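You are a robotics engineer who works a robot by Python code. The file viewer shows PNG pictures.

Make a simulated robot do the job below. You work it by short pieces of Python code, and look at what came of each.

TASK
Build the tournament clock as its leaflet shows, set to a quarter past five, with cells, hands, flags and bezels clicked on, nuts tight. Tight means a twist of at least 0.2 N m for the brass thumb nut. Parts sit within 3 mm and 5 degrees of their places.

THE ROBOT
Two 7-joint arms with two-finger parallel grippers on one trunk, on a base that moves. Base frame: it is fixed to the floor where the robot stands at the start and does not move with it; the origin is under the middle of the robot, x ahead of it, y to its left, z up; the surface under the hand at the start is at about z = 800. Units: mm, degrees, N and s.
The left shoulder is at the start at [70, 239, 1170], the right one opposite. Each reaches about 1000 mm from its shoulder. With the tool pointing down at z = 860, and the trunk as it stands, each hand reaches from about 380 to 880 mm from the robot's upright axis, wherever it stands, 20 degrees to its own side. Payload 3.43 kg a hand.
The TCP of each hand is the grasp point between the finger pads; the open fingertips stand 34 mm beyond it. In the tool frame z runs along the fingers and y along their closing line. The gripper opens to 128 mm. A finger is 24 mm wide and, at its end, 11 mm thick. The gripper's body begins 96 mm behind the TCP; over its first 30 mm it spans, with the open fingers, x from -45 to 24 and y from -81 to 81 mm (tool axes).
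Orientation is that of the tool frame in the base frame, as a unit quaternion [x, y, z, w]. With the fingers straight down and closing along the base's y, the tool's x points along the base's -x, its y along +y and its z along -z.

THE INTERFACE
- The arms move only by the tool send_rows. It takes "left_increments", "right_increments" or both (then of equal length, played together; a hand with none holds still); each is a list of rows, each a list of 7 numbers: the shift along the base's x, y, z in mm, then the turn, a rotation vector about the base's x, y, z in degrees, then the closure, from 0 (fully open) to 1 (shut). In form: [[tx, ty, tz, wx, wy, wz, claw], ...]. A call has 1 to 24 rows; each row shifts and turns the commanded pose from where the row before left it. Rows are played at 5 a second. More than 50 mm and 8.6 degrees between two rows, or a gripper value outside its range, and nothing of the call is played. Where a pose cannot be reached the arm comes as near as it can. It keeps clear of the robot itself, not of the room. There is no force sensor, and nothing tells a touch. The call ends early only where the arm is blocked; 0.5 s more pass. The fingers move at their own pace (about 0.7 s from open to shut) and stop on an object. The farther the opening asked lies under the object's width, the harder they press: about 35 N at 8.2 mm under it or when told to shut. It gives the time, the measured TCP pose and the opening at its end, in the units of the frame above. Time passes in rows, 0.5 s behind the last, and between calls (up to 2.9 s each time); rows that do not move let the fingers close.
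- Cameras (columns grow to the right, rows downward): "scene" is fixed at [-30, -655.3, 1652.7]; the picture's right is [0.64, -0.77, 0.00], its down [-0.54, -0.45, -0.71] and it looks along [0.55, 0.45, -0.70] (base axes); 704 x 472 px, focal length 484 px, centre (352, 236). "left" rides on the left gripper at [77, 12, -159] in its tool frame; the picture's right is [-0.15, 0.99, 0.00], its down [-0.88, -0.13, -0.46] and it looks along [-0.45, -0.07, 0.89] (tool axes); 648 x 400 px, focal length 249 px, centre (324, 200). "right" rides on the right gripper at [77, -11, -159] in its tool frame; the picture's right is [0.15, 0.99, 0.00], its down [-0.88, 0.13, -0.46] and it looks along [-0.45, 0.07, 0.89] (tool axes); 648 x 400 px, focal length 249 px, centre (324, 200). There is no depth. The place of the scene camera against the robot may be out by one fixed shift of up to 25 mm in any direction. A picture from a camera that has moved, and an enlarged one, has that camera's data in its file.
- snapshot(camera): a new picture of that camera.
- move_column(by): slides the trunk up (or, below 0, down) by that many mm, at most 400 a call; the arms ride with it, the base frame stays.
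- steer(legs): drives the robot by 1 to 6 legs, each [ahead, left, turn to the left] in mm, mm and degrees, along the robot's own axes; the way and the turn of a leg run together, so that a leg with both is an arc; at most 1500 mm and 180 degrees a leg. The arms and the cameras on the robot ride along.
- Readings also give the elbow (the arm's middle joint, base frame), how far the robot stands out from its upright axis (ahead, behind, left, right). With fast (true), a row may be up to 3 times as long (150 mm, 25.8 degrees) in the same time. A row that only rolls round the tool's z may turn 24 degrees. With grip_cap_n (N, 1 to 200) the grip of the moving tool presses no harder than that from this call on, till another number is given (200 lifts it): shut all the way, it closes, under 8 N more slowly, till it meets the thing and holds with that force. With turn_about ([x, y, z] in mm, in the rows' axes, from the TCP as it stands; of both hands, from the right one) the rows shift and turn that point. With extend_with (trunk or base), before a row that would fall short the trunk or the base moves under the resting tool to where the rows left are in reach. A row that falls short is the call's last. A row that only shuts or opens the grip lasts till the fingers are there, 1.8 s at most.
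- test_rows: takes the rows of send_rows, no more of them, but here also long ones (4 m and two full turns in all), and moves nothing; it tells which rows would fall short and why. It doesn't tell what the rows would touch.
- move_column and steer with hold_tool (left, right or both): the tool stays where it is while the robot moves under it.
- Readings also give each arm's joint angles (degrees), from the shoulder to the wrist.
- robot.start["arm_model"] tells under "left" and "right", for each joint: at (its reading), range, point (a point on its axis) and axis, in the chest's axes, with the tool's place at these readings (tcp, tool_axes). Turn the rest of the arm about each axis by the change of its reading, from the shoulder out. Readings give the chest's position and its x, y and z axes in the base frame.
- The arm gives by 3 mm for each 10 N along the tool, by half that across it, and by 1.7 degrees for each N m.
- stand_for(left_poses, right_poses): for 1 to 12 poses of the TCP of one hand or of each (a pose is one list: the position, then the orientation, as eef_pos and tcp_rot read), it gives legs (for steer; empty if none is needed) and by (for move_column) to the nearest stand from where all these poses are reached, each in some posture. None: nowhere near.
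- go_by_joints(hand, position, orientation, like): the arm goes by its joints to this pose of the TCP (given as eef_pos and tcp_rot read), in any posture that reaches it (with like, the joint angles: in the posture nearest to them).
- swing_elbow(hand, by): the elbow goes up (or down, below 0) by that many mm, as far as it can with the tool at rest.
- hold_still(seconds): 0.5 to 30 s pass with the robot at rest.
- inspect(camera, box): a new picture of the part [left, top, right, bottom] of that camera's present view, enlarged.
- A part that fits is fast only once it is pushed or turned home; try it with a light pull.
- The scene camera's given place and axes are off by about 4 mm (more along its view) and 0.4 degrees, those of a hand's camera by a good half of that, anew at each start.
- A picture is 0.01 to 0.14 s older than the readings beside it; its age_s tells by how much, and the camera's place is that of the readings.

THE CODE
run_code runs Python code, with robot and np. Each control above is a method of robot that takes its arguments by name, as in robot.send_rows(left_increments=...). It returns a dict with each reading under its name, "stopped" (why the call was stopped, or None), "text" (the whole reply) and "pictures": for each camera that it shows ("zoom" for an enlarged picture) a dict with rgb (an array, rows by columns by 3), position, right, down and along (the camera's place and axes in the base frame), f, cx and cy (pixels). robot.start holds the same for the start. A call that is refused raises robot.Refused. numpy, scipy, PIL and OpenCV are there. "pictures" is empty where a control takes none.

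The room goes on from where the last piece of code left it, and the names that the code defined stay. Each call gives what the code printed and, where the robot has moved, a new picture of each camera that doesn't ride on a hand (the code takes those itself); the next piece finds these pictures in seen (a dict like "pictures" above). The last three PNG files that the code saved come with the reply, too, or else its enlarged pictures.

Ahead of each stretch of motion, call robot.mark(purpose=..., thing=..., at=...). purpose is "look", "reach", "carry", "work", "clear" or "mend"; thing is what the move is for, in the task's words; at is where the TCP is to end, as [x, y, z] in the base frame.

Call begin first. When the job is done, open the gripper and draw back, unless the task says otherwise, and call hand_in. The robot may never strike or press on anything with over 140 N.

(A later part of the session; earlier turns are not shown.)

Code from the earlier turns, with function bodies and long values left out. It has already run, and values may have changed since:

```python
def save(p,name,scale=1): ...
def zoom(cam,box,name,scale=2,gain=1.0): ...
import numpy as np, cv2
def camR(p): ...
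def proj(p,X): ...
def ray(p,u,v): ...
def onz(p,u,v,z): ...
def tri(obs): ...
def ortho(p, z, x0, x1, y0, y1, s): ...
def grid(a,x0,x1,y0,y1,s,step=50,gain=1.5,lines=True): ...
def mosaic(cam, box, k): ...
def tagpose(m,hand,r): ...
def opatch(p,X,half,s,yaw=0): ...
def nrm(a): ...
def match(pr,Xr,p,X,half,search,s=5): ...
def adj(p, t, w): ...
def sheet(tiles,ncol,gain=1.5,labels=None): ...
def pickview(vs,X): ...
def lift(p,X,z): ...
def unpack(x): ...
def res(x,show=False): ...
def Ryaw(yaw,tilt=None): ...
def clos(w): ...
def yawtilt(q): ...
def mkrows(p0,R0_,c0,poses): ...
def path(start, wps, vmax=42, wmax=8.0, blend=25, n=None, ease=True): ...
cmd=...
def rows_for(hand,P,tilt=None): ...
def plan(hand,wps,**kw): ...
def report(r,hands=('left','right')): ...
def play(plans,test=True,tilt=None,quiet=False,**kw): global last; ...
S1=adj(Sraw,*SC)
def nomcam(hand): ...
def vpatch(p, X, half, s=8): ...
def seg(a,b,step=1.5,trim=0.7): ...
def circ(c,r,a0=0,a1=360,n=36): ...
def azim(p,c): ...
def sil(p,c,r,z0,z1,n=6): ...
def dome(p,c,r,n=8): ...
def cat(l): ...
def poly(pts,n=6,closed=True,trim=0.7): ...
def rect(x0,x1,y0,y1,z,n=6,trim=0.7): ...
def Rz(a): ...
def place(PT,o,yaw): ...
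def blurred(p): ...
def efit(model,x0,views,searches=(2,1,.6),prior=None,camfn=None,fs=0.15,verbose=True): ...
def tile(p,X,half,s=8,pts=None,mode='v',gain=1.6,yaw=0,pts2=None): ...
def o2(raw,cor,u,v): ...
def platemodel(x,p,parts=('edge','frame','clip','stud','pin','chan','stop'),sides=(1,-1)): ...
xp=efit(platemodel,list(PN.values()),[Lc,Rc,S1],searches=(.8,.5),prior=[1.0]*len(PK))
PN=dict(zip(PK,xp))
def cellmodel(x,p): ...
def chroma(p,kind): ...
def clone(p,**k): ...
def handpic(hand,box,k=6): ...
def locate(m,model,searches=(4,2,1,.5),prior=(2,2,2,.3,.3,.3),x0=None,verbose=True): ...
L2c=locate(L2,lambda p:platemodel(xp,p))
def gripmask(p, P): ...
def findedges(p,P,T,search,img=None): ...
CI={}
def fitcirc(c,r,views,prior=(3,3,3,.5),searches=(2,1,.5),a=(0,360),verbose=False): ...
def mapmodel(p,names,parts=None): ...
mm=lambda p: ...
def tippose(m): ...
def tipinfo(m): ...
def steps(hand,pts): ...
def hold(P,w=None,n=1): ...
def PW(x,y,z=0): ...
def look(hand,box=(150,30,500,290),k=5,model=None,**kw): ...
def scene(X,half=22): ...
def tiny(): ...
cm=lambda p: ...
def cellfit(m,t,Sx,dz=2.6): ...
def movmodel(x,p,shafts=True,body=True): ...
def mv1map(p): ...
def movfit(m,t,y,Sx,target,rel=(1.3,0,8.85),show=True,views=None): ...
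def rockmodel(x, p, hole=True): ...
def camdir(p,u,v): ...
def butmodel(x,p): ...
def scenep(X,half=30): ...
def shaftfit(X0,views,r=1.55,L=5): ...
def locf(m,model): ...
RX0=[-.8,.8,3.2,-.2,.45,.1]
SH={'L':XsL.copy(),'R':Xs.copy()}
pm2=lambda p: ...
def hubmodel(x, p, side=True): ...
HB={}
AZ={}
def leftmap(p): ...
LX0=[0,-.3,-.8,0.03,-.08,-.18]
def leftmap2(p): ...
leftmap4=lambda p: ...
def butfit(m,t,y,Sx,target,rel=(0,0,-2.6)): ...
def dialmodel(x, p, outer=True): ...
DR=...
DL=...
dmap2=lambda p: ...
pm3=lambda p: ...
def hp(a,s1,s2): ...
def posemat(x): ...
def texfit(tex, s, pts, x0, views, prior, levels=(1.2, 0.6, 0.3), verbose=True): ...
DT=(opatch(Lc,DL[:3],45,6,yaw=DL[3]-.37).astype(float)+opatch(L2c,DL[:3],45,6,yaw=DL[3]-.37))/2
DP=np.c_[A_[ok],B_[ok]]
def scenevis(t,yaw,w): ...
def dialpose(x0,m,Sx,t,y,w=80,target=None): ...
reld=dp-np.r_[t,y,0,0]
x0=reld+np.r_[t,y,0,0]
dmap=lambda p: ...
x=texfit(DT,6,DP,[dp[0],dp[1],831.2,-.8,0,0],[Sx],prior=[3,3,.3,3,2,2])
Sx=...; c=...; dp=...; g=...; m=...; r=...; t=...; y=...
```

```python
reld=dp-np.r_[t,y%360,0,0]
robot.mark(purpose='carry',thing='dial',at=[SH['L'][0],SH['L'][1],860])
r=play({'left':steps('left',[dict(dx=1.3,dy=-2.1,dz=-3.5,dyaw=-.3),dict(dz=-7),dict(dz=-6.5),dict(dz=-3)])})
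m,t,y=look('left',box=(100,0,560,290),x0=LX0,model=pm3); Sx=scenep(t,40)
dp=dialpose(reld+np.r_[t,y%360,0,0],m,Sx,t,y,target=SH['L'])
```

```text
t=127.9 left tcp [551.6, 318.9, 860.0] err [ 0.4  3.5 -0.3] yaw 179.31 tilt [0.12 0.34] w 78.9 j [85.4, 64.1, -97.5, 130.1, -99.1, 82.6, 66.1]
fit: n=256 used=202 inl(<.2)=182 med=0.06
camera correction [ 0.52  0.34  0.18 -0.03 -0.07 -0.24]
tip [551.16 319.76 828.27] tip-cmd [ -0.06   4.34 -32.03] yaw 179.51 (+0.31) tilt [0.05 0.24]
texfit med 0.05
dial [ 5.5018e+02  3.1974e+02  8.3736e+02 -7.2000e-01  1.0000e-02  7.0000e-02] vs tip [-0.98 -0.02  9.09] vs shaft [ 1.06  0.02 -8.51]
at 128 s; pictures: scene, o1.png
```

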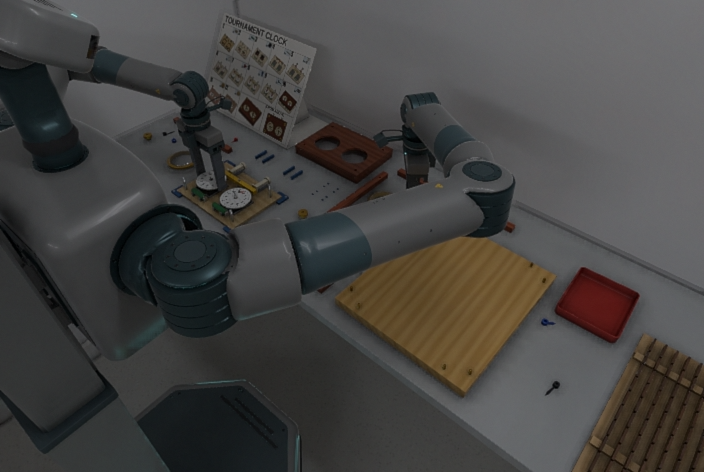

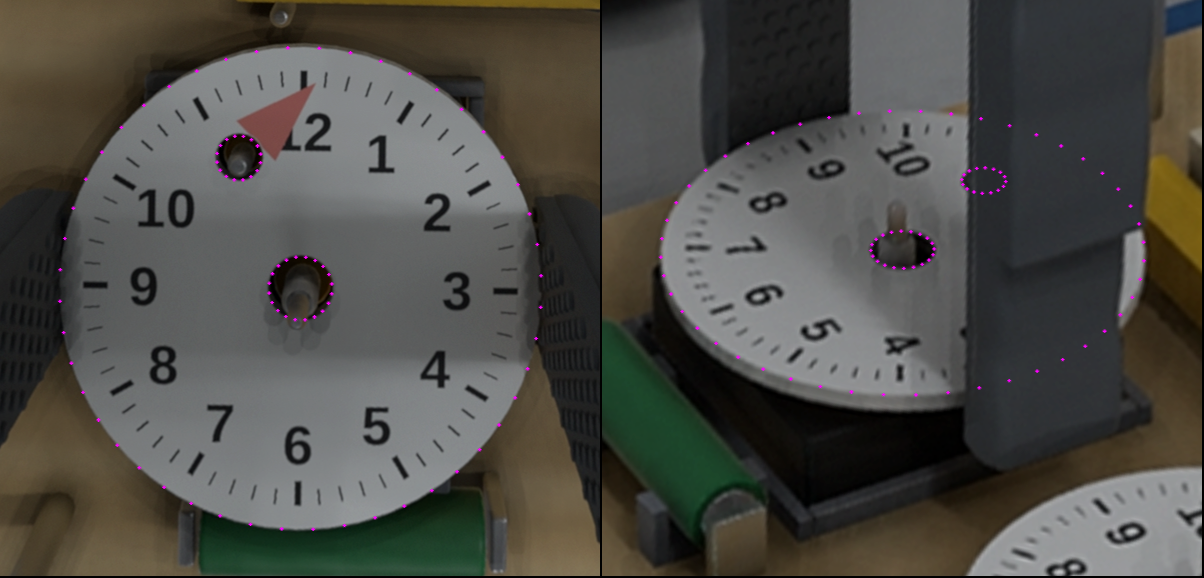

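```python
robot.mark(purpose='carry',thing='dial',at=[SH['L'][0],SH['L'][1],853])
r=play({'left':steps('left',[dict(dx=-1.1,dy=-.15,dz=-1,dyaw=-.3),dict(dz=-1.5),dict(dz=-2.4),dict(dz=-2.2)])})
m,t,y=look('left',box=(100,0,560,290),x0=LX0,model=pm3); Sx=scenep(t,40)
dp=dialpose(reld+np.r_[t,y%360,0,0],m,Sx,t,y,target=SH['L']); print('top over plate',dp[2]-PN['oz'])
```

```text
t=128.8 left tcp [549.8, 318.8, 855.3] err [-0.3  3.5  2.1] yaw 178.97 tilt [0.12 0.34] w 78.9 j [84.7, 64.1, -97.7, 130.2, -99.8, 82.2, 65.8]
fit: n=256 used=187 inl(<.2)=168 med=0.06
camera correction [-0.73 -1.46  0.06  0.   -0.03 -0.23]
tip [549.22 319.28 822.29] tip-cmd [ -0.9    4.01 -30.91] yaw 179.00 (+0.10) tilt [0.01 0.35]
texfit med 0.05
dial [ 5.4827e+02  3.1927e+02  8.3143e+02 -1.2300e+00 -5.0000e-02  3.0000e-02] vs tip [-0.96 -0.    9.14] vs shaft [ -0.85  -0.45 -14.45]
top over plate 20.581330795196095
at 129 s; pictures: scene, o1.png
```

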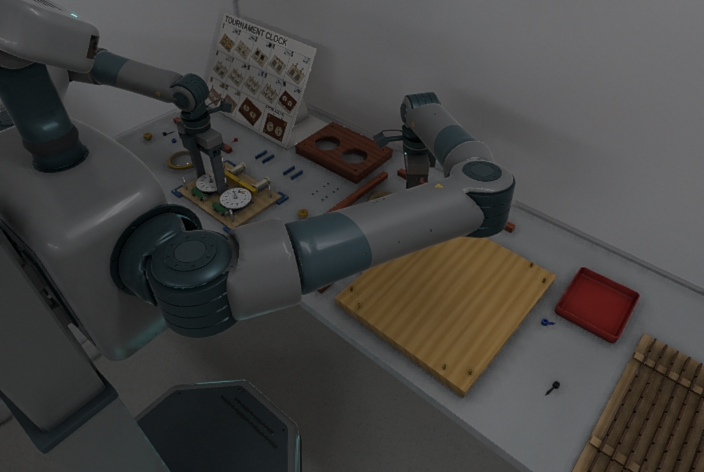

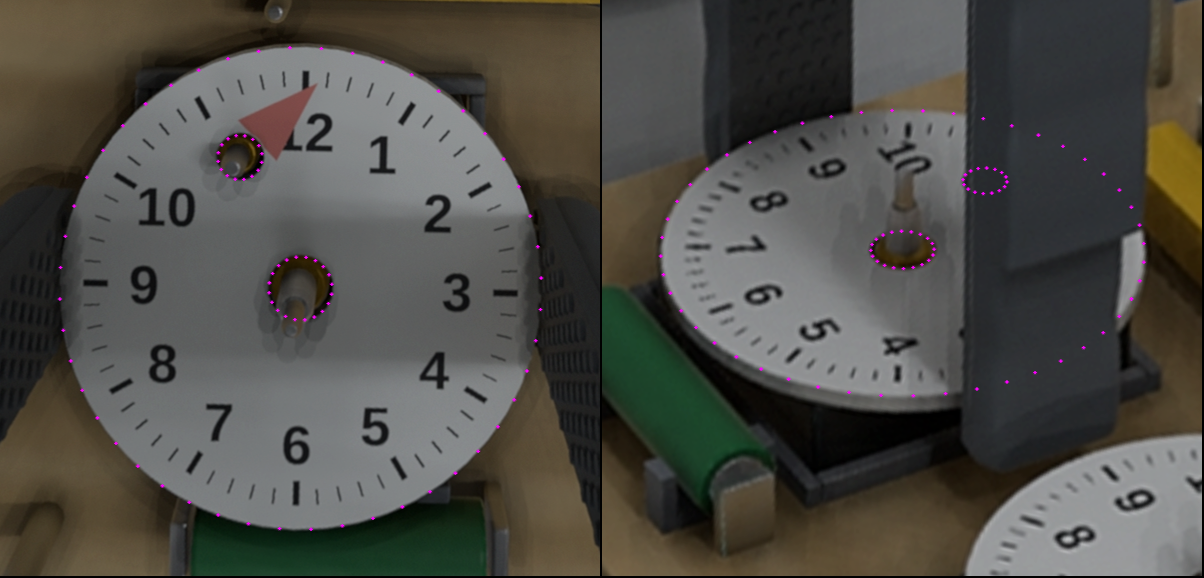

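```python
def pinmodel(x,p,r,L): return cat([sil(p,x[:2],r,x[2]-L,x[2],5),dome(p,x[:3],r,8)])
def pinfit(X0,views,r,L,zs=1.):
    return efit(lambda x,p:pinmodel(x,p,r,L),X0,views,searches=(1.0,.6,.4),prior=[3,3,zs],verbose=False)
mw=locate(handpic('left',(200,30,560,260),6),pm3,x0=m['dx'],searches=(1,.5))
SH['L']=pinfit([548.3,319.3,845.9],[mw,Sx],1.55,4.5); print(SH['L'],SH['L']-PW(2,52.2))
Sx2=scenep(SH['R'],30)
SH['R']=pinfit([546.3,215.8,845.9],[mw,Sx2],1.55,4.5); print(SH['R'],SH['R']-PW(2,-52.2))
FP={}
FP['R']=pinfit([*(SH['R'][:2]+Rz(-.8)[:2,:2]@[21.6,10.55]),837.2],[mw,Sx2],1.95,3.5); print(FP['R'],FP['R']-SH['R'])
FP['L']=pinfit([*(SH['L'][:2]+Rz(-1.2)[:2,:2]@[21.6,10.55]),FP['R'][2]],[mw],1.95,3.5,.01); print(FP['L'],FP['L']-SH['L'])
sheet([tile(p,X,(8,9),16,pinmodel(X,p,r,4)[0],gain=1.3) for X,r,ps in ((SH['L'],1.55,(mw,Sx)),(SH['R'],1.55,(mw,Sx2)),(FP['R'],1.95,(mw,Sx2)),(FP['L'],1.95,(mw,))) for p in ps],4,1).save('o2.png')
c=cmd['left']['p'].copy()
robot.mark(purpose='clear',thing='dial',at=[c[0],c[1],885])
play({'left':steps('left',[dict(w=89,dz=1),dict(dz=1),dict(dz=7)])},quiet=True)
g=np.array([HB['f1'][0],HB['f1'][1],818])-np.array([-1.5,3.0,-33])
robot.mark(purpose='reach',thing='flag',at=g.tolist())
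P=hold(plan('left',[(c[0],c[1],903,176,89),(g[0]-5,g[1]-3,900,-2,24),(*g,-13,24)],blend=18,vmax=30,wmax=8.5)); print(len(P))
r=play({'left':P})
```

```text
fit: n=256 used=170 inl(<.2)=153 med=0.07
camera correction [-0.71 -1.45  0.03  0.   -0.02 -0.23]
[548.73866019 319.55938816 845.87844392] [ 0.17937246  0.4360413  35.03462252]
[545.93859656 215.26143101 845.87468796] [-0.55962281  0.51773733 35.03086656]
[567.82332994 225.41241759 837.18261997] [21.88473338 10.15098658 -8.69206799]
[570.53090245 329.75893322 837.18265501] [21.79224227 10.19954506 -8.69578891]
27
t=136.5 left tcp [748.2, 462.8, 851.4] err [-2.8  4.   0.4] yaw -13.10 tilt [-0.33  0.15] w 24.1 j [86.2, 56.7, -96.9, 82.8, -90.6, 79.6, -166.9]
at 136 s; pictures: scene, o2.png
```

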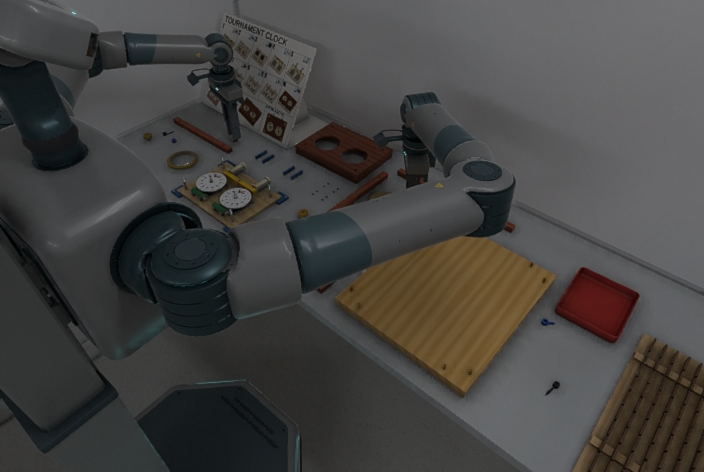

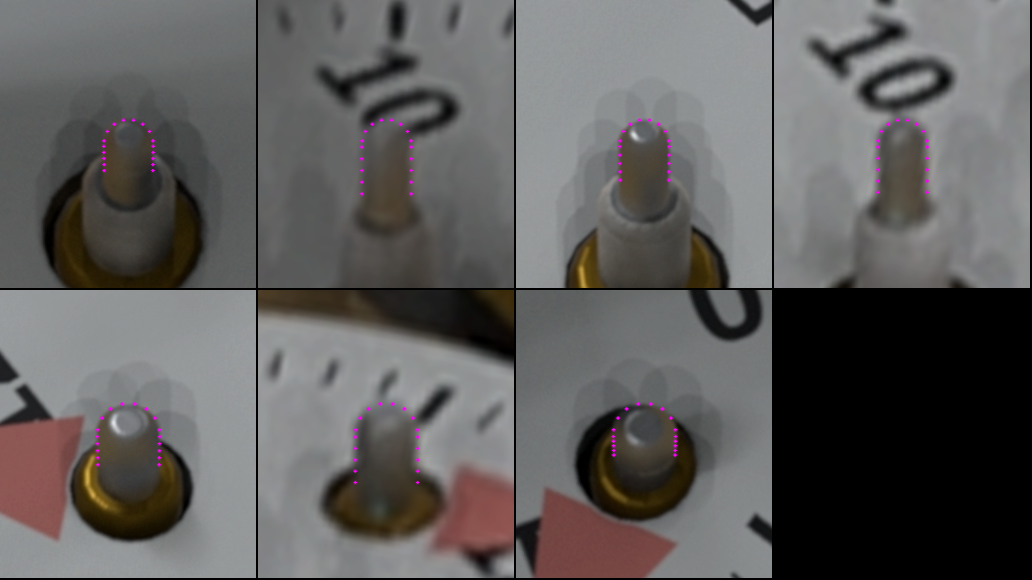

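```python
# pointer outlines (plan, along +x from the hub's axis)
PT={'f':[(4.6,3.9),(16.8,0)],'h':[(6.6,2.4),(16.5,3.6),(24,0)],'m':[(5.7,1.6),(24,3.0),(34.2,0)]}
HD={'f':(5.9,2.2,8.0),'h':(6.95,3.25,8.0),'m':(5.8,1.92,9.0)}
def handmodel(x,p,k,ptr=True):
    # x,y,ztop,azimuth
    R_,r_,h_=HD[k]; L=[circ([0,0,0],R_,n=28),circ([0,0,0],r_,n=14)]
    if ptr:
        q=PT[k]
        for s in (1,-1):
            for a,b in zip(q[:-1],q[1:]): L.append(seg([a[0],s*a[1],-h_+1.1],[b[0],s*b[1],-h_+1.1],8,1.5))
    return place(cat(L),x[:3],x[3])
def fmap(p): return cat([mapmodel(p,['h1','h5']),platemodel(xp,p,('edge','stud','chan')),hubmodel(HB['f1'],p)])
m,t,y=look('left',box=(100,0,560,290),k=5,model=fmap,x0=LX0,searches=(3,1.5,.8,.5),prior=(1,1,1,.03,.03,.03))
mz=clone(handpic('left',(270,130,378,196),6),**{k:m[k] for k in ('position','right','down','along')})
xf=efit(lambda x,p:handmodel(x,p,'f'),[*HB['f1'][:3],AZ['f1']],[clone(mz,nomask=1)],searches=(1,.6,.4),prior=[3,3,.01,5]); print(np.round(xf,2),'vs tip',np.round(xf[:3]-t,2))
sheet([tile(mz,xf[:3]-[5,0,7],(20,20),16,handmodel(xf,mz,'f')[0],mode='o',gain=1.3)],1,1).save('o1.png')
```

```text
fit: n=352 used=98 inl(<.2)=60 med=0.14
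camera correction [ 0.79  0.43  0.5   0.03 -0.07  0.  ]
tip [749.02 463.73 818.14] tip-cmd [ -1.93   4.98 -32.86] yaw -12.81 (+0.19) tilt [-0.37  0.27]
fit: n=58 used=58 inl(<.2)=52 med=0.08
[749.39 461.87 809.39 172.79] vs tip [ 0.37 -1.86 -8.75]
at 136 s; pictures: o1.png
```

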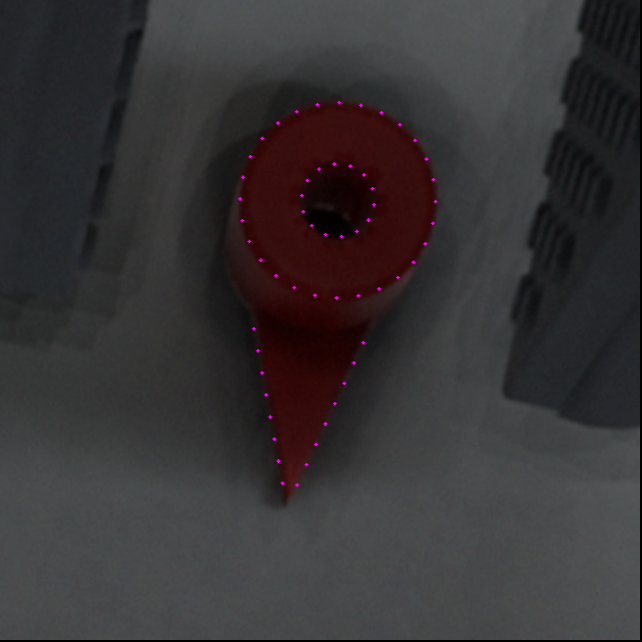

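```python
def toolx(y): return Ryaw(y).as_matrix()[:,0]
gt=np.r_[xf[:2],804.2]-3*toolx(y); d=gt-t; print(d)
robot.mark(purpose='reach',thing='flag',at=(cmd['left']['p']+d).tolist())
r=play({'left':steps('left',[dict(dx=d[0],dy=d[1],dz=d[2]*.35,w=19),dict(dz=d[2]*.45),dict(dz=d[2]*.2)])})
m,t,y=look('left',box=(100,0,560,290),k=4,model=fmap,x0=LX0,searches=(3,1.5,.8,.5),prior=(1,1,1,.03,.03,.03))
def closeup(hand,m): return clone(handpic(hand,(270,130,378,196) ,6),nomask=1,**{k:m[k] for k in ('position','right','down','along')})
mz=closeup('left',m)
xf=efit(lambda x,p:handmodel(x,p,'f'),xf,[mz],searches=(1,.6,.4),prior=[3,3,.01,5]); print(np.round(xf,2),'vs tip (tool)',np.round((xf[:3]-t)@Ryaw(y).as_matrix(),2))
Sx=scene(t,20)
sheet([tile(mz,xf[:3]-[5,0,7],(20,20),12,handmodel(xf,mz,'f')[0],mode='o',gain=1.6),tile(Sx,xf[:3],(30,20),12,handmodel(xf,Sx,'f')[0],gain=1.6)],2,1).save('o1.png')
```

```text
[  3.29406555  -2.52352987 -13.93871469]
t=137.8 left tcp [751.6, 458.7, 838.5] err [-2.6  2.5  1.4] yaw -13.21 tilt [-0.11  0.01] w 18.8 j [85.1, 55.9, -97.0, 82.1, -91.3, 78.4, -166.6]
fit: n=352 used=79 inl(<.2)=57 med=0.12
camera correction [-0.63 -0.61 -0.01  0.03 -0.08 -0.16]
tip [752.66 460.32 805.35] tip-cmd [ -1.59   4.09 -31.71] yaw -12.95 (+0.05) tilt [-0.02  0.03]
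fit: n=58 used=58 inl(<.2)=46 med=0.11
[749.5  461.92 809.39 172.61] vs tip (tool) [ 3.44  0.85 -4.04]
at 138 s; pictures: scene, o1.png
```

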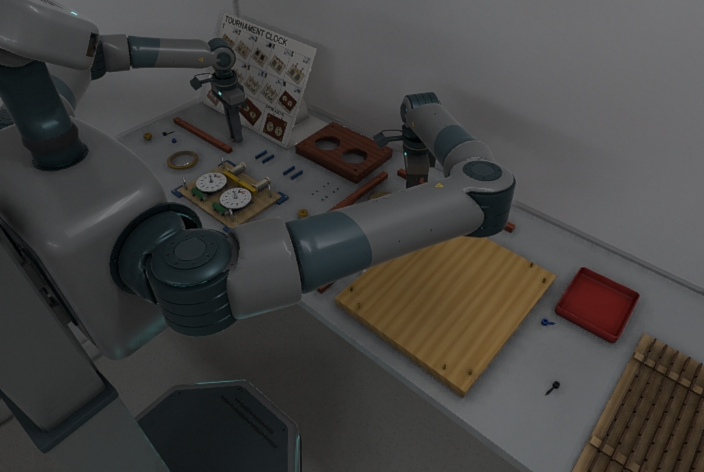

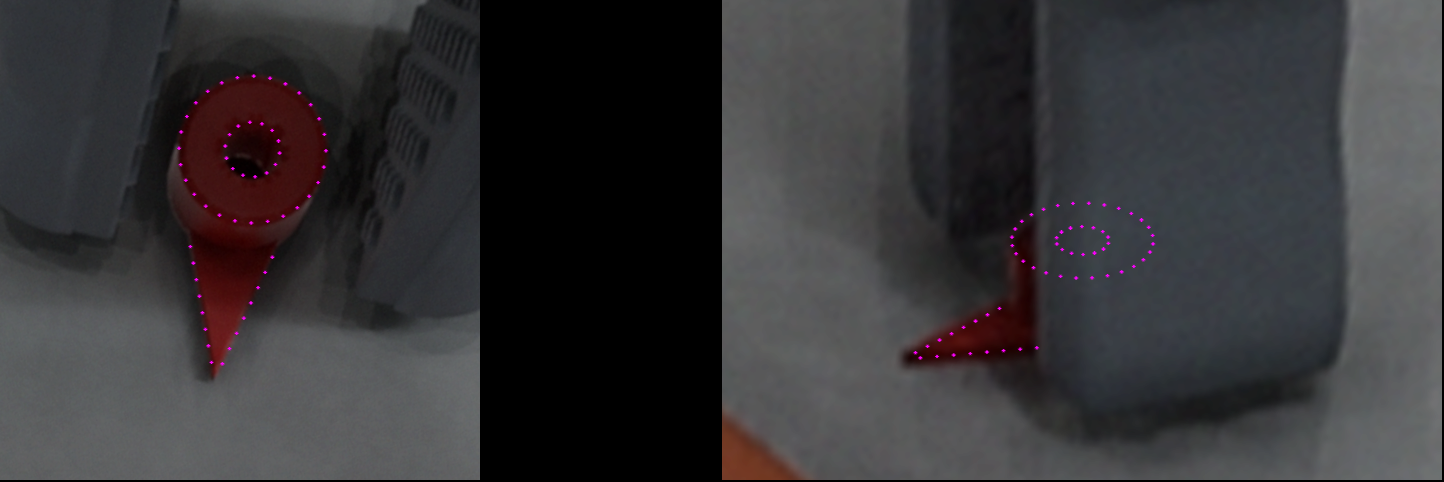

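```python
r=play({'left':steps('left',[dict(dx=0,dy=.8,dz=-1.8),dict(),dict(w=0)])},grip_cap_n=16)
fmap2=lambda p:cat([mapmodel(p,['h1','h5']),platemodel(xp,p,('edge','stud','chan'))])
m,t,y=look('left',box=(100,0,560,290),k=4,model=fmap2,x0=m['dx'],searches=(2,1,.5),prior=(1,1,1,.03,.03,.03))
mz=closeup('left',m); Sx=scene(t,20)
xf=efit(lambda x,p:handmodel(x,p,'f'),xf,[mz],searches=(1.5,.8,.4),prior=[3,3,.01,5]); print(np.round(xf,2),'vs tip (tool)',np.round((xf[:3]-t)@Ryaw(y).as_matrix(),2),'az-yaw',xf[3]-y)
sheet([tile(mz,xf[:3]-[5,0,7],(20,20),12,handmodel(xf,mz,'f')[0],mode='o',gain=2),tile(Sx,xf[:3],(20,20),12,handmodel(xf,Sx,'f')[0],gain=1.6)],2,1).save('o1.png')
```

```text
t=138.9 left tcp [752.8, 460.4, 836.8] err [-1.4  3.4  1.5] yaw -13.10 tilt [-0.21  0.14] w 10.9 j [84.9, 55.8, -97.0, 81.6, -91.2, 78.3, -167.1]
fit: n=304 used=39 inl(<.2)=30 med=0.11
camera correction [ 1.81  0.18  0.07  0.03 -0.08  0.13]
tip [752.56 462.38 803.88] tip-cmd [ -1.69   5.35 -31.38] yaw -12.62 (+0.38) tilt [-0.34  0.19]
fit: n=58 used=57 inl(<.2)=39 med=0.15
[749.6  462.94 809.39 172.58] vs tip (tool) [ 3.01 -0.11 -5.51] az-yaw 185.1967888453
at 139 s; pictures: scene, o1.png
```

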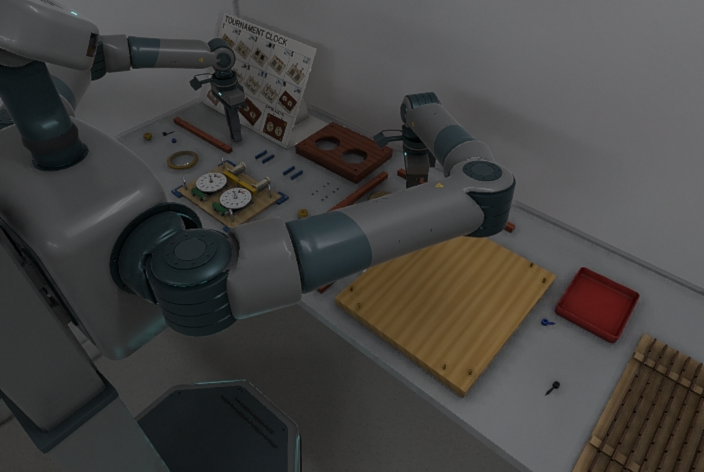

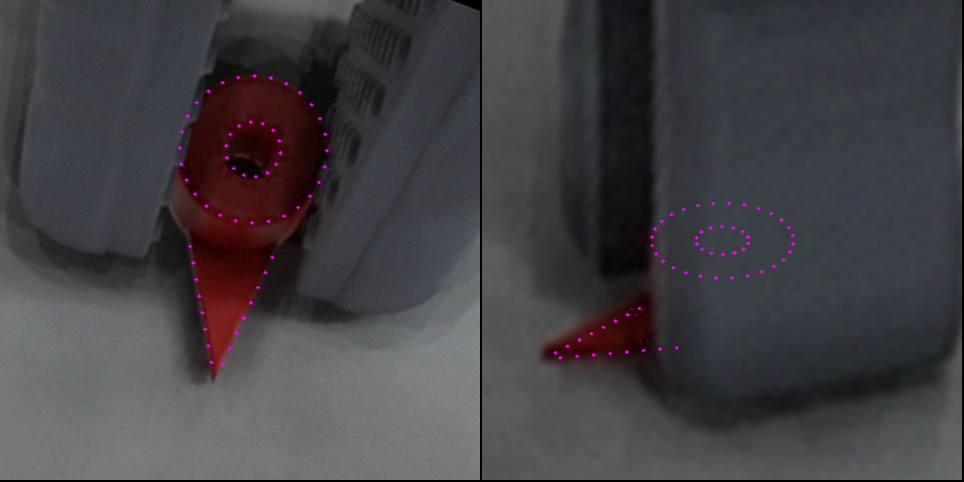

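```python
relf=(xf[:3]-t)@Ryaw(y).as_matrix(); daz=xf[3]-y
ps=-46.2-185.3+360
c=cmd['left']['p'].copy(); gt=np.r_[FP['L'][:2],855]-relf[0]*toolx(ps); g=gt-np.array([-1.,3.5,-32])
robot.mark(purpose='carry',thing='flag',at=g.tolist())
P=hold(plan('left',[(c[0],c[1],900,-5,0),(g[0],g[1],900,ps-2,0),(*g,ps,0)],blend=14,vmax=30,wmax=8.5)); print(len(P))
r=play({'left':P})
m,t,y=look('left',box=(100,0,560,290),x0=LX0,model=pm3); mz=closeup('left',m)
Sx=locate(scenep(PW(10,0,10),44),pm3,searches=(1,.5),prior=(.001,.001,.001,.1,.1,.1))
xf=efit(lambda x,p:handmodel(x,p,'f'),[*(t+Ryaw(y).as_matrix()@relf),y+daz],[mz],searches=(1.5,.8,.4),prior=[3,3,.01,5]); print(np.round(xf,2),'vs tip (tool)',np.round((xf[:3]-t)@Ryaw(y).as_matrix(),2),'az-yaw',xf[3]-y,'vs pin',np.round(xf[:3]-FP['L'],2))
pp=lambda p:cat([pinmodel(FP['L'],p,1.95,3.5),pinmodel(SH['L'],p,1.55,4.5)])[0]
sheet([tile(mz,xf[:3]-[0,0,7],(22,22),14,handmodel(xf,mz,'f')[0],mode='o',gain=1.6,pts2=pp(mz)),tile(Sx,xf[:3]-[0,0,12],(30,22),14,handmodel(xf,Sx,'f')[0],gain=1.6,pts2=pp(Sx))],2,1).save('o1.png')
```

```text
21
t=143.6 left tcp [565.9, 333.1, 887.2] err [-3.8  4.5  0.2] yaw 128.15 tilt [0.05 0.1 ] w 10.9 j [88.3, 65.3, -96.2, 127.8, -95.5, 84.3, 10.8]
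fit: n=256 used=128 inl(<.2)=105 med=0.06
camera correction [-0.86  0.65 -0.12  0.09 -0.12 -0.22]
tip [566.45 333.74 855.16] tip-cmd [ -3.2    5.13 -31.84] yaw 128.19 (-0.31) tilt [-0.11  0.07]
fit: n=256 used=217 inl(<.2)=179 med=0.11
camera correction [ 0.  0. -0.  0. -0. -0.]
fit: n=58 used=58 inl(<.2)=42 med=0.12
[568.42 331.32 860.67 313.05] vs tip (tool) [ 3.12 -0.05 -5.51] az-yaw 184.8654771879949 vs pin [-2.11  1.56 23.49]
at 144 s; pictures: scene, o1.png
```

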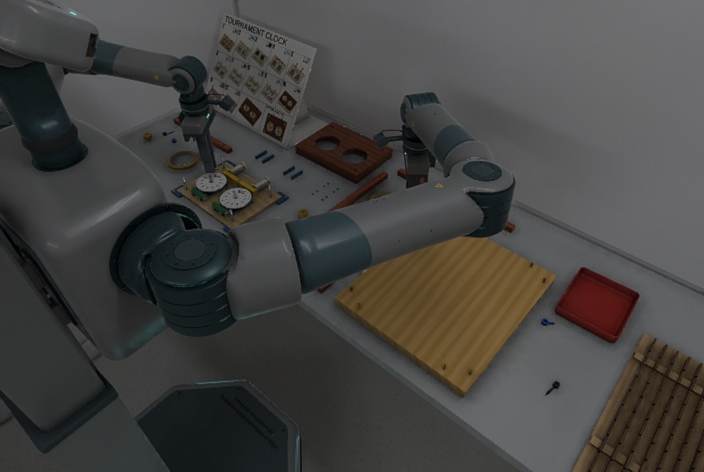

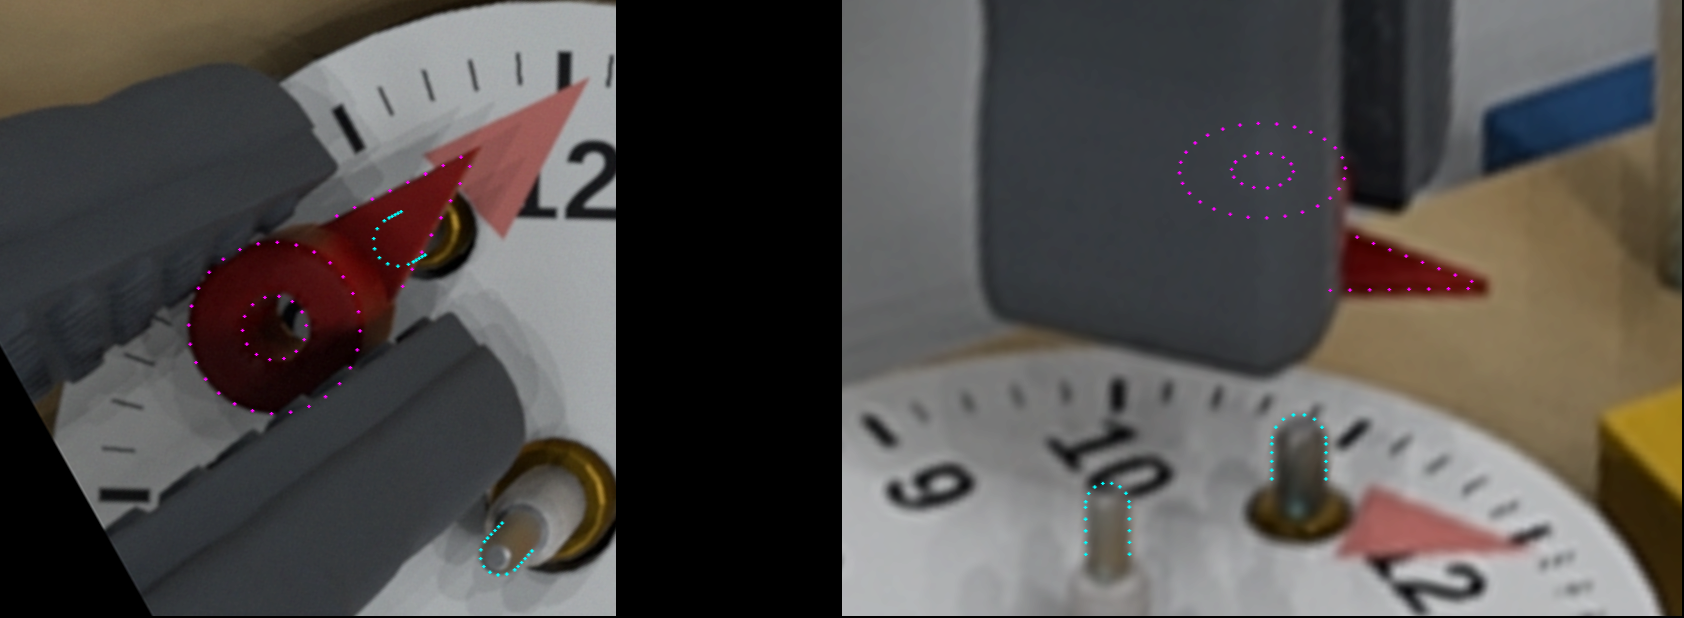

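```python
relf=(xf[:3]-t)@Ryaw(y).as_matrix(); daz=xf[3]-y
def hubcheck(hand,k,relf,daz,target,show=True,scn=True,model=None,kk=4,zs=.01,tgtpins=None):
    m,t,y=look(hand,box=(100,0,560,290),k=kk,x0=LX0 if hand=='left' else RX0,model=model or pm3)
    R=tippose(m)[1]; x=np.r_[t+R@relf,y+daz]; mz=closeup(hand,m)
    vs=[mz]; Sx=None
    if scn: Sx=scenep(t,22)
    x=efit(lambda x,p:handmodel(x,p,k),x,vs,searches=(1.,.6,.4),prior=[3,3,zs,5],verbose=False)
    print('hub',np.round(x,2),'in tool',np.round((x[:3]-t)@R,2),'az-yaw %.2f'%(x[3]-y),'vs pin',np.round(x[:3]-target,2),'bottom over plate %.2f'%(x[2]-HD[k][2]-PN['oz']))
    if show:
        pp=lambda p:cat([pinmodel(FP[s],p,1.95,3.5) for s in 'LR']+[pinmodel(SH[s],p,1.55,4.5) for s in 'LR'])[0]
        ctr=x[:3]-[0,0,7]+Rz(x[3])@[PT[k][-1][0]/3,0,0]
        T_=[tile(mz,ctr,(26,22),11,handmodel(x,mz,k)[0],mode='o',gain=1.6,pts2=pp(mz))]
        if scn: T_.append(tile(Sx,ctr,(30,22),11,handmodel(x,Sx,k)[0],gain=1.6,pts2=pp(Sx)))
        sheet(T_,len(T_),1).save('o1.png')
    else: tiny()
    return m,t,y,x
robot.mark(purpose='carry',thing='flag',at=(cmd['left']['p']+[2,-1.5,-11]).tolist())
r=play({'left':steps('left',[dict(dx=1.5,dy=-1.3,dz=-4,dyaw=.7),dict(dz=-4.5),dict(dz=-2.3)])})
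m,t,y,xf=hubcheck('left','f',relf,daz,FP['L'],show=False)
```

```text
t=144.5 left tcp [568.8, 331.7, 878.1] err [-2.4  4.4  1.9] yaw 129.18 tilt [-0. -0.] w 10.9 j [87.2, 64.8, -96.4, 127.2, -96.5, 83.5, 11.9]
fit: n=256 used=121 inl(<.2)=92 med=0.05
camera correction [ 0.89 -0.87 -0.51  0.02 -0.21 -0.21]
tip [568.79 331.67 846.12] tip-cmd [ -2.37   4.36 -30.08] yaw 129.19 (-0.01) tilt [-0.2   0.21]
hub [570.78 329.21 851.63 314.88] in tool [ 3.16  0.04 -5.51] az-yaw 185.69 vs pin [ 0.25 -0.55 14.45] bottom over plate 32.79
at 145 s; pictures: scene, o0.png
```

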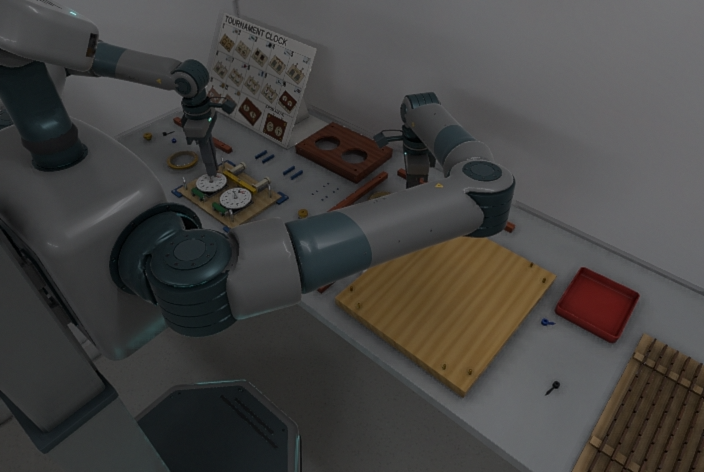

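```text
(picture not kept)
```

```python
robot.mark(purpose='work',thing='flag',at=(cmd['left']['p']+[0,.5,-8]).tolist())
r=play({'left':steps('left',[dict(dx=-.3,dy=.5,dz=-2,dyaw=-.5),dict(dz=-2),dict(dz=-2),dict(dz=-1.8)])})
m,t,y,xf=hubcheck('left','f',relf,185.25,FP['L'])
```

```text
t=145.7 left tcp [569.8, 331.4, 868.7] err [-1.1  3.6  0.3] yaw 128.56 tilt [-0.11  0.31] w 10.9 j [86.2, 64.5, -96.8, 126.7, -97.4, 82.8, 11.3]
fit: n=256 used=112 inl(<.2)=90 med=0.07
camera correction [-1.04 -0.46 -0.69 -0.02 -0.26 -0.19]
tip [569.51 331.7  836.68] tip-cmd [ -1.35   3.89 -31.72] yaw 128.70 (+0.00) tilt [-0.26  0.35]
hub [571.54 329.31 842.19 313.75] in tool [ 3.13 -0.05 -5.51] az-yaw 185.05 vs pin [ 1.01 -0.45  5.01] bottom over plate 23.34
at 146 s; pictures: scene, o1.png
```

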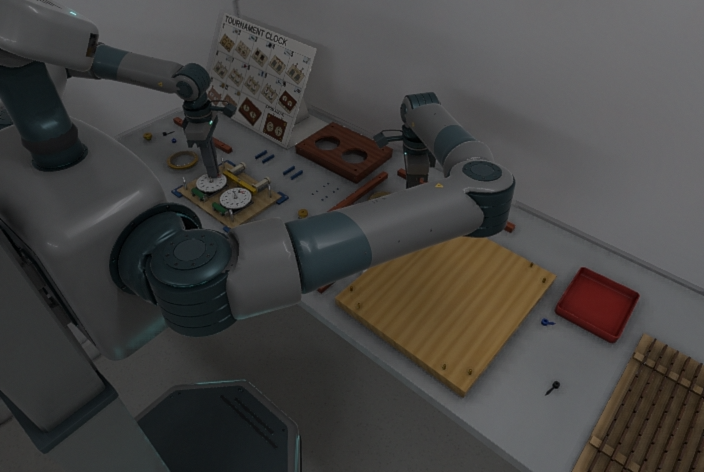

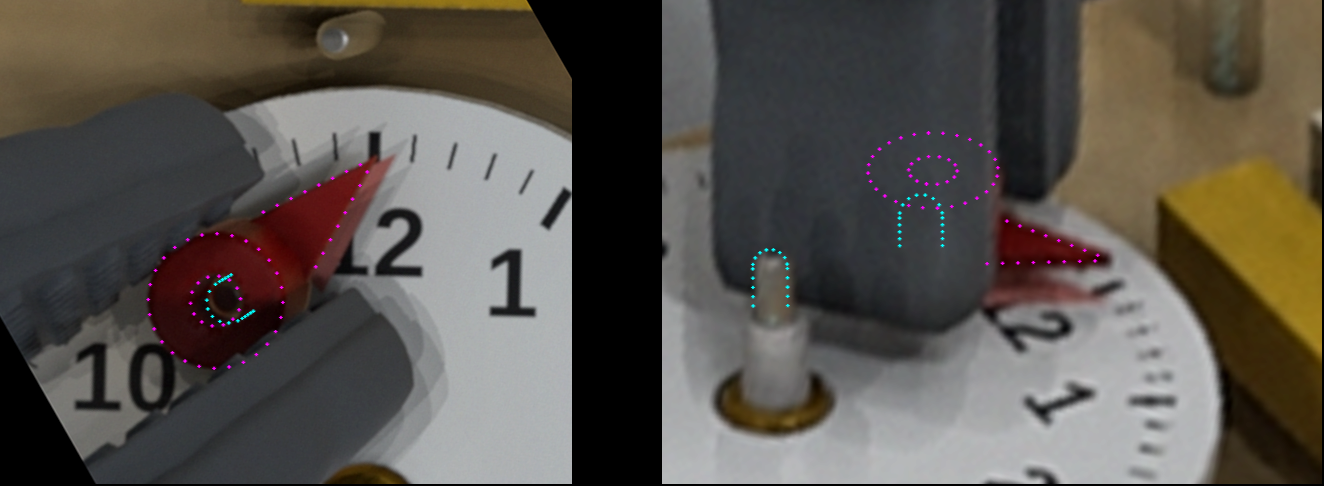

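```python
robot.mark(purpose='work',thing='flag',at=(cmd['left']['p']+[-.8,.4,-3]).tolist())
r=play({'left':steps('left',[dict(dx=-.8,dy=.4,dz=-1.2),dict(dz=-2),dict(dz=-2),dict(dz=-1.8)])})
m,t,y,xf=hubcheck('left','f',relf,185.25,FP['L']); z_seat=t[2]
```

```text
t=146.6 left tcp [566.7, 331.4, 865.9] err [-3.4  3.2  4.5] yaw 128.66 tilt [-0.16  0.2 ] w 10.9 j [85.8, 64.7, -96.8, 126.8, -97.9, 82.4, 11.3]
fit: n=256 used=109 inl(<.2)=87 med=0.06
camera correction [-0.63 -0.39 -0.76  0.03 -0.11 -0.26]
tip [568.52 331.78 834.16] tip-cmd [ -1.54   3.57 -27.24] yaw 128.68 (-0.02) tilt [-0.25  0.15]
hub [570.55 329.5  839.67 313.07] in tool [ 3.06 -0.14 -5.51] az-yaw 184.38 vs pin [ 0.02 -0.26  2.49] bottom over plate 20.82
at 147 s; pictures: scene, o1.png
```

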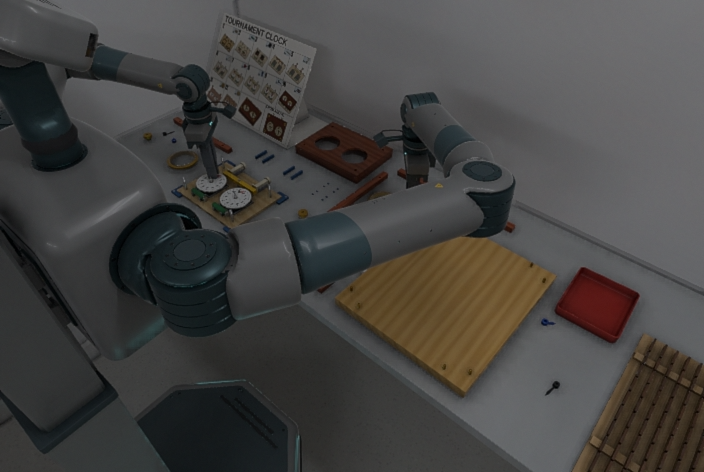

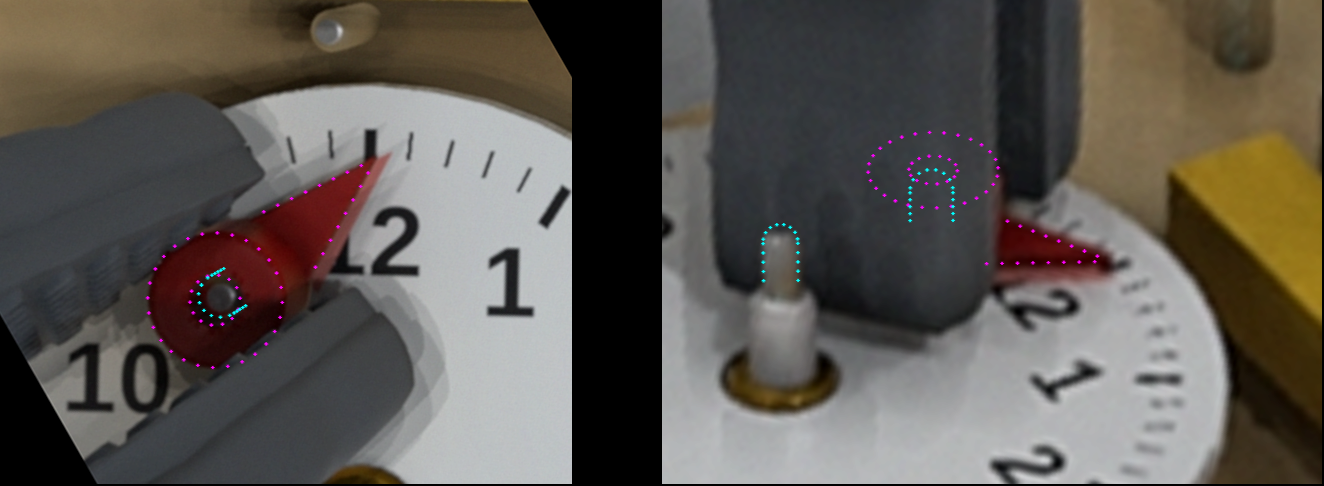

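```python
def dialnow(side,m,Sx,t,y,x0=None):
    s=SH[side]; x0=[s[0],s[1],831.3,-1.1,0,0] if x0 is None else x0
    far=lambda P:np.linalg.norm(P[:,:2]-t[:2],axis=1)>16
    sv=scenevis(t,y,12)
    x=texfit(DT,6,DP,x0,[clone(m,vis=far),clone(Sx,vis=lambda P:sv(P)&far(P))],prior=[3,3,3,3,9,9],verbose=False)
    f=x[:3]+posemat(x)@[21.6,10.55,0]
    print('dial',side,np.round(x,2),'top over plate: centre %.2f, at flag pin %.2f'%(x[2]-PN['oz'],f[2]-PN['oz'])); return x
d0=dialnow('L',m,scenep(SH['L'],30),t,y)
robot.mark(purpose='work',thing='flag',at=(cmd['left']['p']+[0,0,6]).tolist())
r=play({'left':steps('left',[dict(dz=4),dict(dz=2.2),dict()])})
m,t,y,xf=hubcheck('left','f',relf,185.0,FP['L']); print('hand rose',t[2]-z_seat)
d1=dialnow('L',m,scenep(SH['L'],30),t,y,d0)
```

```text
dial L [ 5.4820e+02  3.1899e+02  8.3133e+02 -1.1500e+00 -1.7000e-01  1.7000e-01] top over plate: centre 20.48, at flag pin 20.39
t=147.3 left tcp [567.7, 332.1, 868.4] err [-2.4  3.9  0.8] yaw 128.66 tilt [-0.16  0.2 ] w 10.9 j [85.9, 64.8, -96.6, 126.9, -97.6, 82.7, 11.3]
fit: n=256 used=110 inl(<.2)=90 med=0.08
camera correction [-0.14 -0.49 -0.75 -0.01 -0.06 -0.21]
tip [568.36 332.21 835.96] tip-cmd [ -1.7    3.99 -31.64] yaw 128.68 (-0.02) tilt [-0.24  0.21]
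hub [570.36 329.9  841.47 313.19] in tool [ 3.06 -0.09 -5.51] az-yaw 184.51 vs pin [-0.17  0.14  4.29] bottom over plate 22.62
hand rose 1.802053860233741
dial L [ 5.4801e+02  3.1944e+02  8.3301e+02 -1.1700e+00 -3.0000e-02  1.4000e-01] top over plate: centre 22.16, at flag pin 22.11
at 147 s; pictures: scene, o1.png
```

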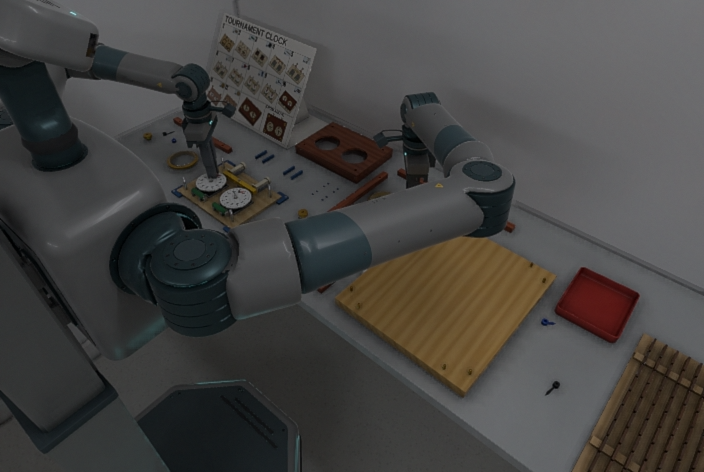

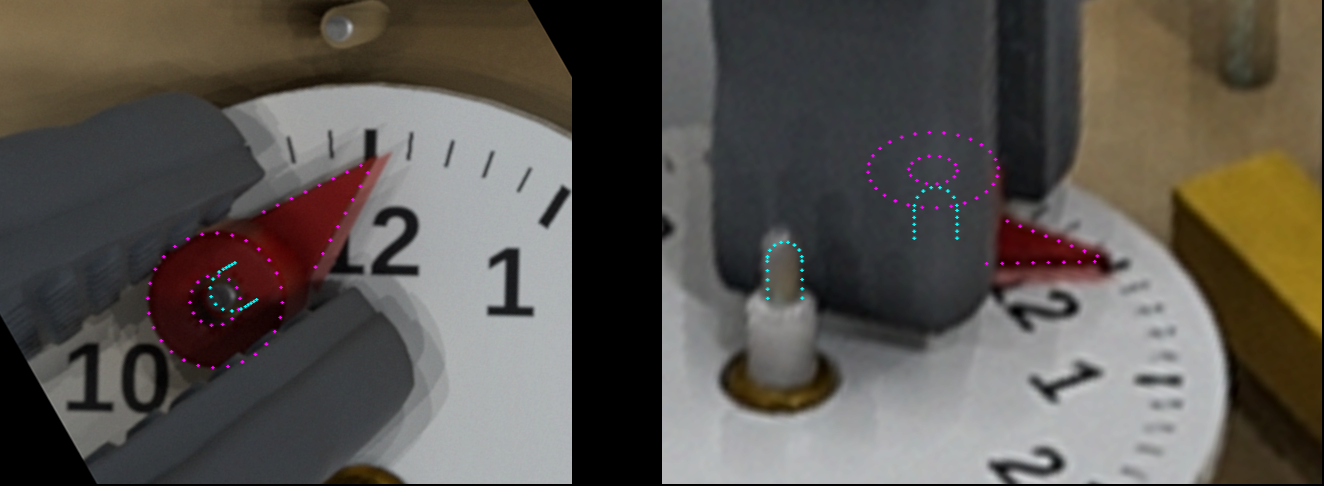

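```python
c=cmd['left']['p'].copy()
robot.mark(purpose='clear',thing='flag',at=[c[0],c[1],890])
play({'left':steps('left',[dict(dz=-2.1),dict(),dict(w=15),dict(dz=5),dict(dz=12)])},quiet=True)
c=cmd['left']['p'].copy(); psl=AZ['h1']
gl=np.array([HB['h1'][0],HB['h1'][1],835])-np.array([-1.7,4.5,-32.5])
gr=np.array([HB['f2'][0],HB['f2'][1],819])-3*toolx(-49)-np.array([0,-1,-31.5])
robot.mark(purpose='reach',thing='flag',at=gr.tolist())
PL=hold(plan('left',[(c[0],c[1],905,126,18),(gl[0],gl[1],905,psl+3,26),(*gl,psl,26)],blend=18,vmax=36,wmax=8.4))
PR=plan('right',[(*gr,-49,22)],n=6)
r=play({'left':PL,'right':PR})
CI['nutD']=fitcirc(tri([(S1,*proj(S1,[1040-224/1.5,740-1373/1.5,810])),(L2c,*proj(L2c,[980-143.5/1.5,740-1388/1.5,814]))])[0],3.25,[S1,clone(L2c,nomask=1)]); print(CI['nutD'])
def f2map(p): return cat([mapmodel(p,['h4','nutD']),hubmodel(HB['f2'],p)])
m,t,y=look('right',box=(100,0,560,290),k=4,model=f2map,x0=RX0,searches=(3,1.5,.8,.5),prior=(1,1,1,.01,.01,.01))
mz=closeup('right',m)
xf=efit(lambda x,p:handmodel(x,p,'f'),[*HB['f2'][:3],AZ['f2']],[mz],searches=(1,.6,.4),prior=[3,3,.01,5]); print(np.round(xf,2),'vs tip',np.round(xf[:3]-t,2))
sheet([tile(m,xf[:3],(120,110),3,f2map(m)[0],mode='o',gain=1.3),tile(mz,xf[:3]-[5,0,7],(20,20),16,handmodel(xf,mz,'f')[0],mode='o',gain=1.3)],2,1).save('o1.png')
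```

```text
t=151.6 left tcp [621.6, 601.0, 868.3] err [-1.2  1.6  0.8] yaw 58.92 tilt [-0.2  -0.11] w 25.3 j [87.7, 78.6, -97.0, 93.2, -91.0, 80.5, -106.6]
t=151.6 right tcp [792.3, -173.1, 851.4] err [ 2.  -2.4  0.9] yaw -48.77 tilt [0.05 0.1 ] w 22.5 j [86.1, 29.2, -96.1, 81.6, -92.3, 81.3, -78.4]
[ 881.18484105 -180.31604325  818.61691218    3.06254825]
fit: n=96 used=72 inl(<.2)=52 med=0.12
camera correction [-0.11 -0.11  4.34 -0.2   0.45  0.1 ]
tip [ 791.58 -174.35  818.36] tip-cmd [  1.3   -3.69 -32.14] yaw -49.00 (+0.00) tilt [ 0.16 -0.01]
fit: n=58 used=58 inl(<.2)=50 med=0.09
[ 788.24 -169.29  809.5   139.65] vs tip [-3.35  5.06 -8.86]
at 152 s; pictures: scene, o1.png
```

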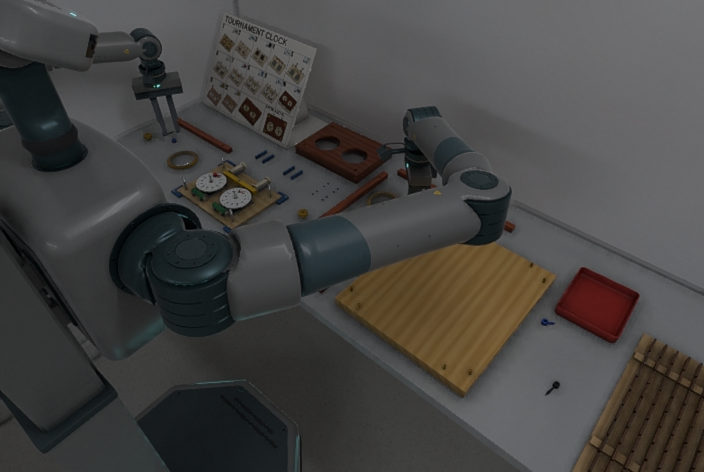

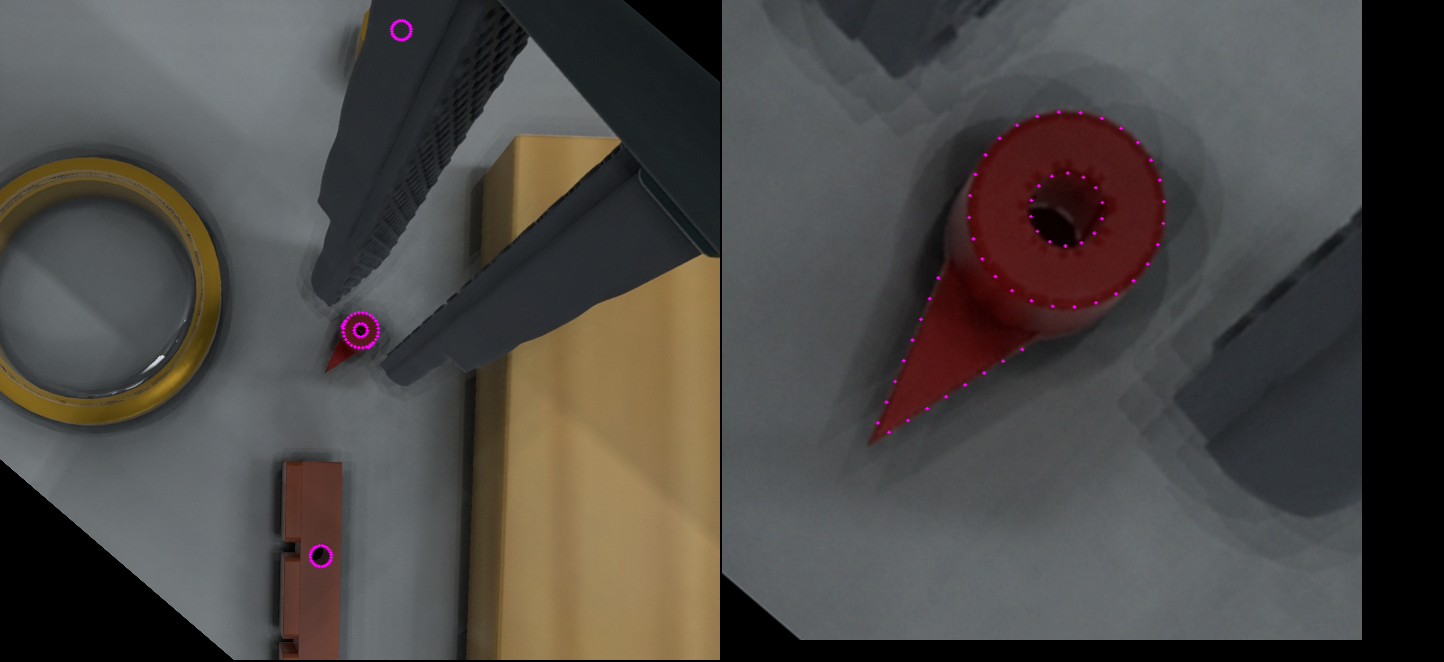

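```python
gt=np.r_[xf[:2],804.0]-3*toolx(y); d=gt-t; print(d)
robot.mark(purpose='reach',thing='flag',at=(cmd['right']['p']+d).tolist())
r=play({'right':steps('right',[dict(dx=d[0],dy=d[1],dz=d[2]*.35,w=19),dict(dz=d[2]*.45),dict(dz=d[2]*.2)])})
m,t,y=look('right',box=(100,0,560,290),k=4,model=f2map,x0=m['dx'],searches=(3,1.5,.8,.5),prior=(1,1,1,.01,.01,.01))
mz=closeup('right',m)
xf=efit(lambda x,p:handmodel(x,p,'f'),xf,[mz],searches=(1,.6,.4),prior=[3,3,.01,5]); print(np.round(xf,2),'vs tip (tool)',np.round((xf[:3]-t)@Ryaw(y).as_matrix(),2))
sheet([tile(mz,xf[:3]-[5,0,7],(20,20),12,handmodel(xf,mz,'f')[0],mode='o',gain=1.6)],1,1).save('o1.png')
```

```text
[ -1.37850197   2.79518455 -14.36226331]
t=152.5 right tcp [792.7, -170.5, 837.5] err [ 3.8 -2.6  1.4] yaw -48.77 tilt [-0.06  0.15] w 19.6 j [85.0, 28.7, -96.5, 81.1, -93.0, 80.5, -78.2]
fit: n=96 used=72 inl(<.2)=54 med=0.12
camera correction [-1.23  0.02  4.7  -0.2   0.45  0.1 ]
tip [ 791.24 -171.12  804.66] tip-cmd [  2.34  -3.26 -31.48] yaw -48.96 (+0.04) tilt [0.04 0.12]
fit: n=58 used=58 inl(<.2)=46 med=0.09
[ 788.24 -169.3   809.5   139.63] vs tip (tool) [ 3.35 -1.07 -4.85]
at 152 s; pictures: scene, o1.png
```

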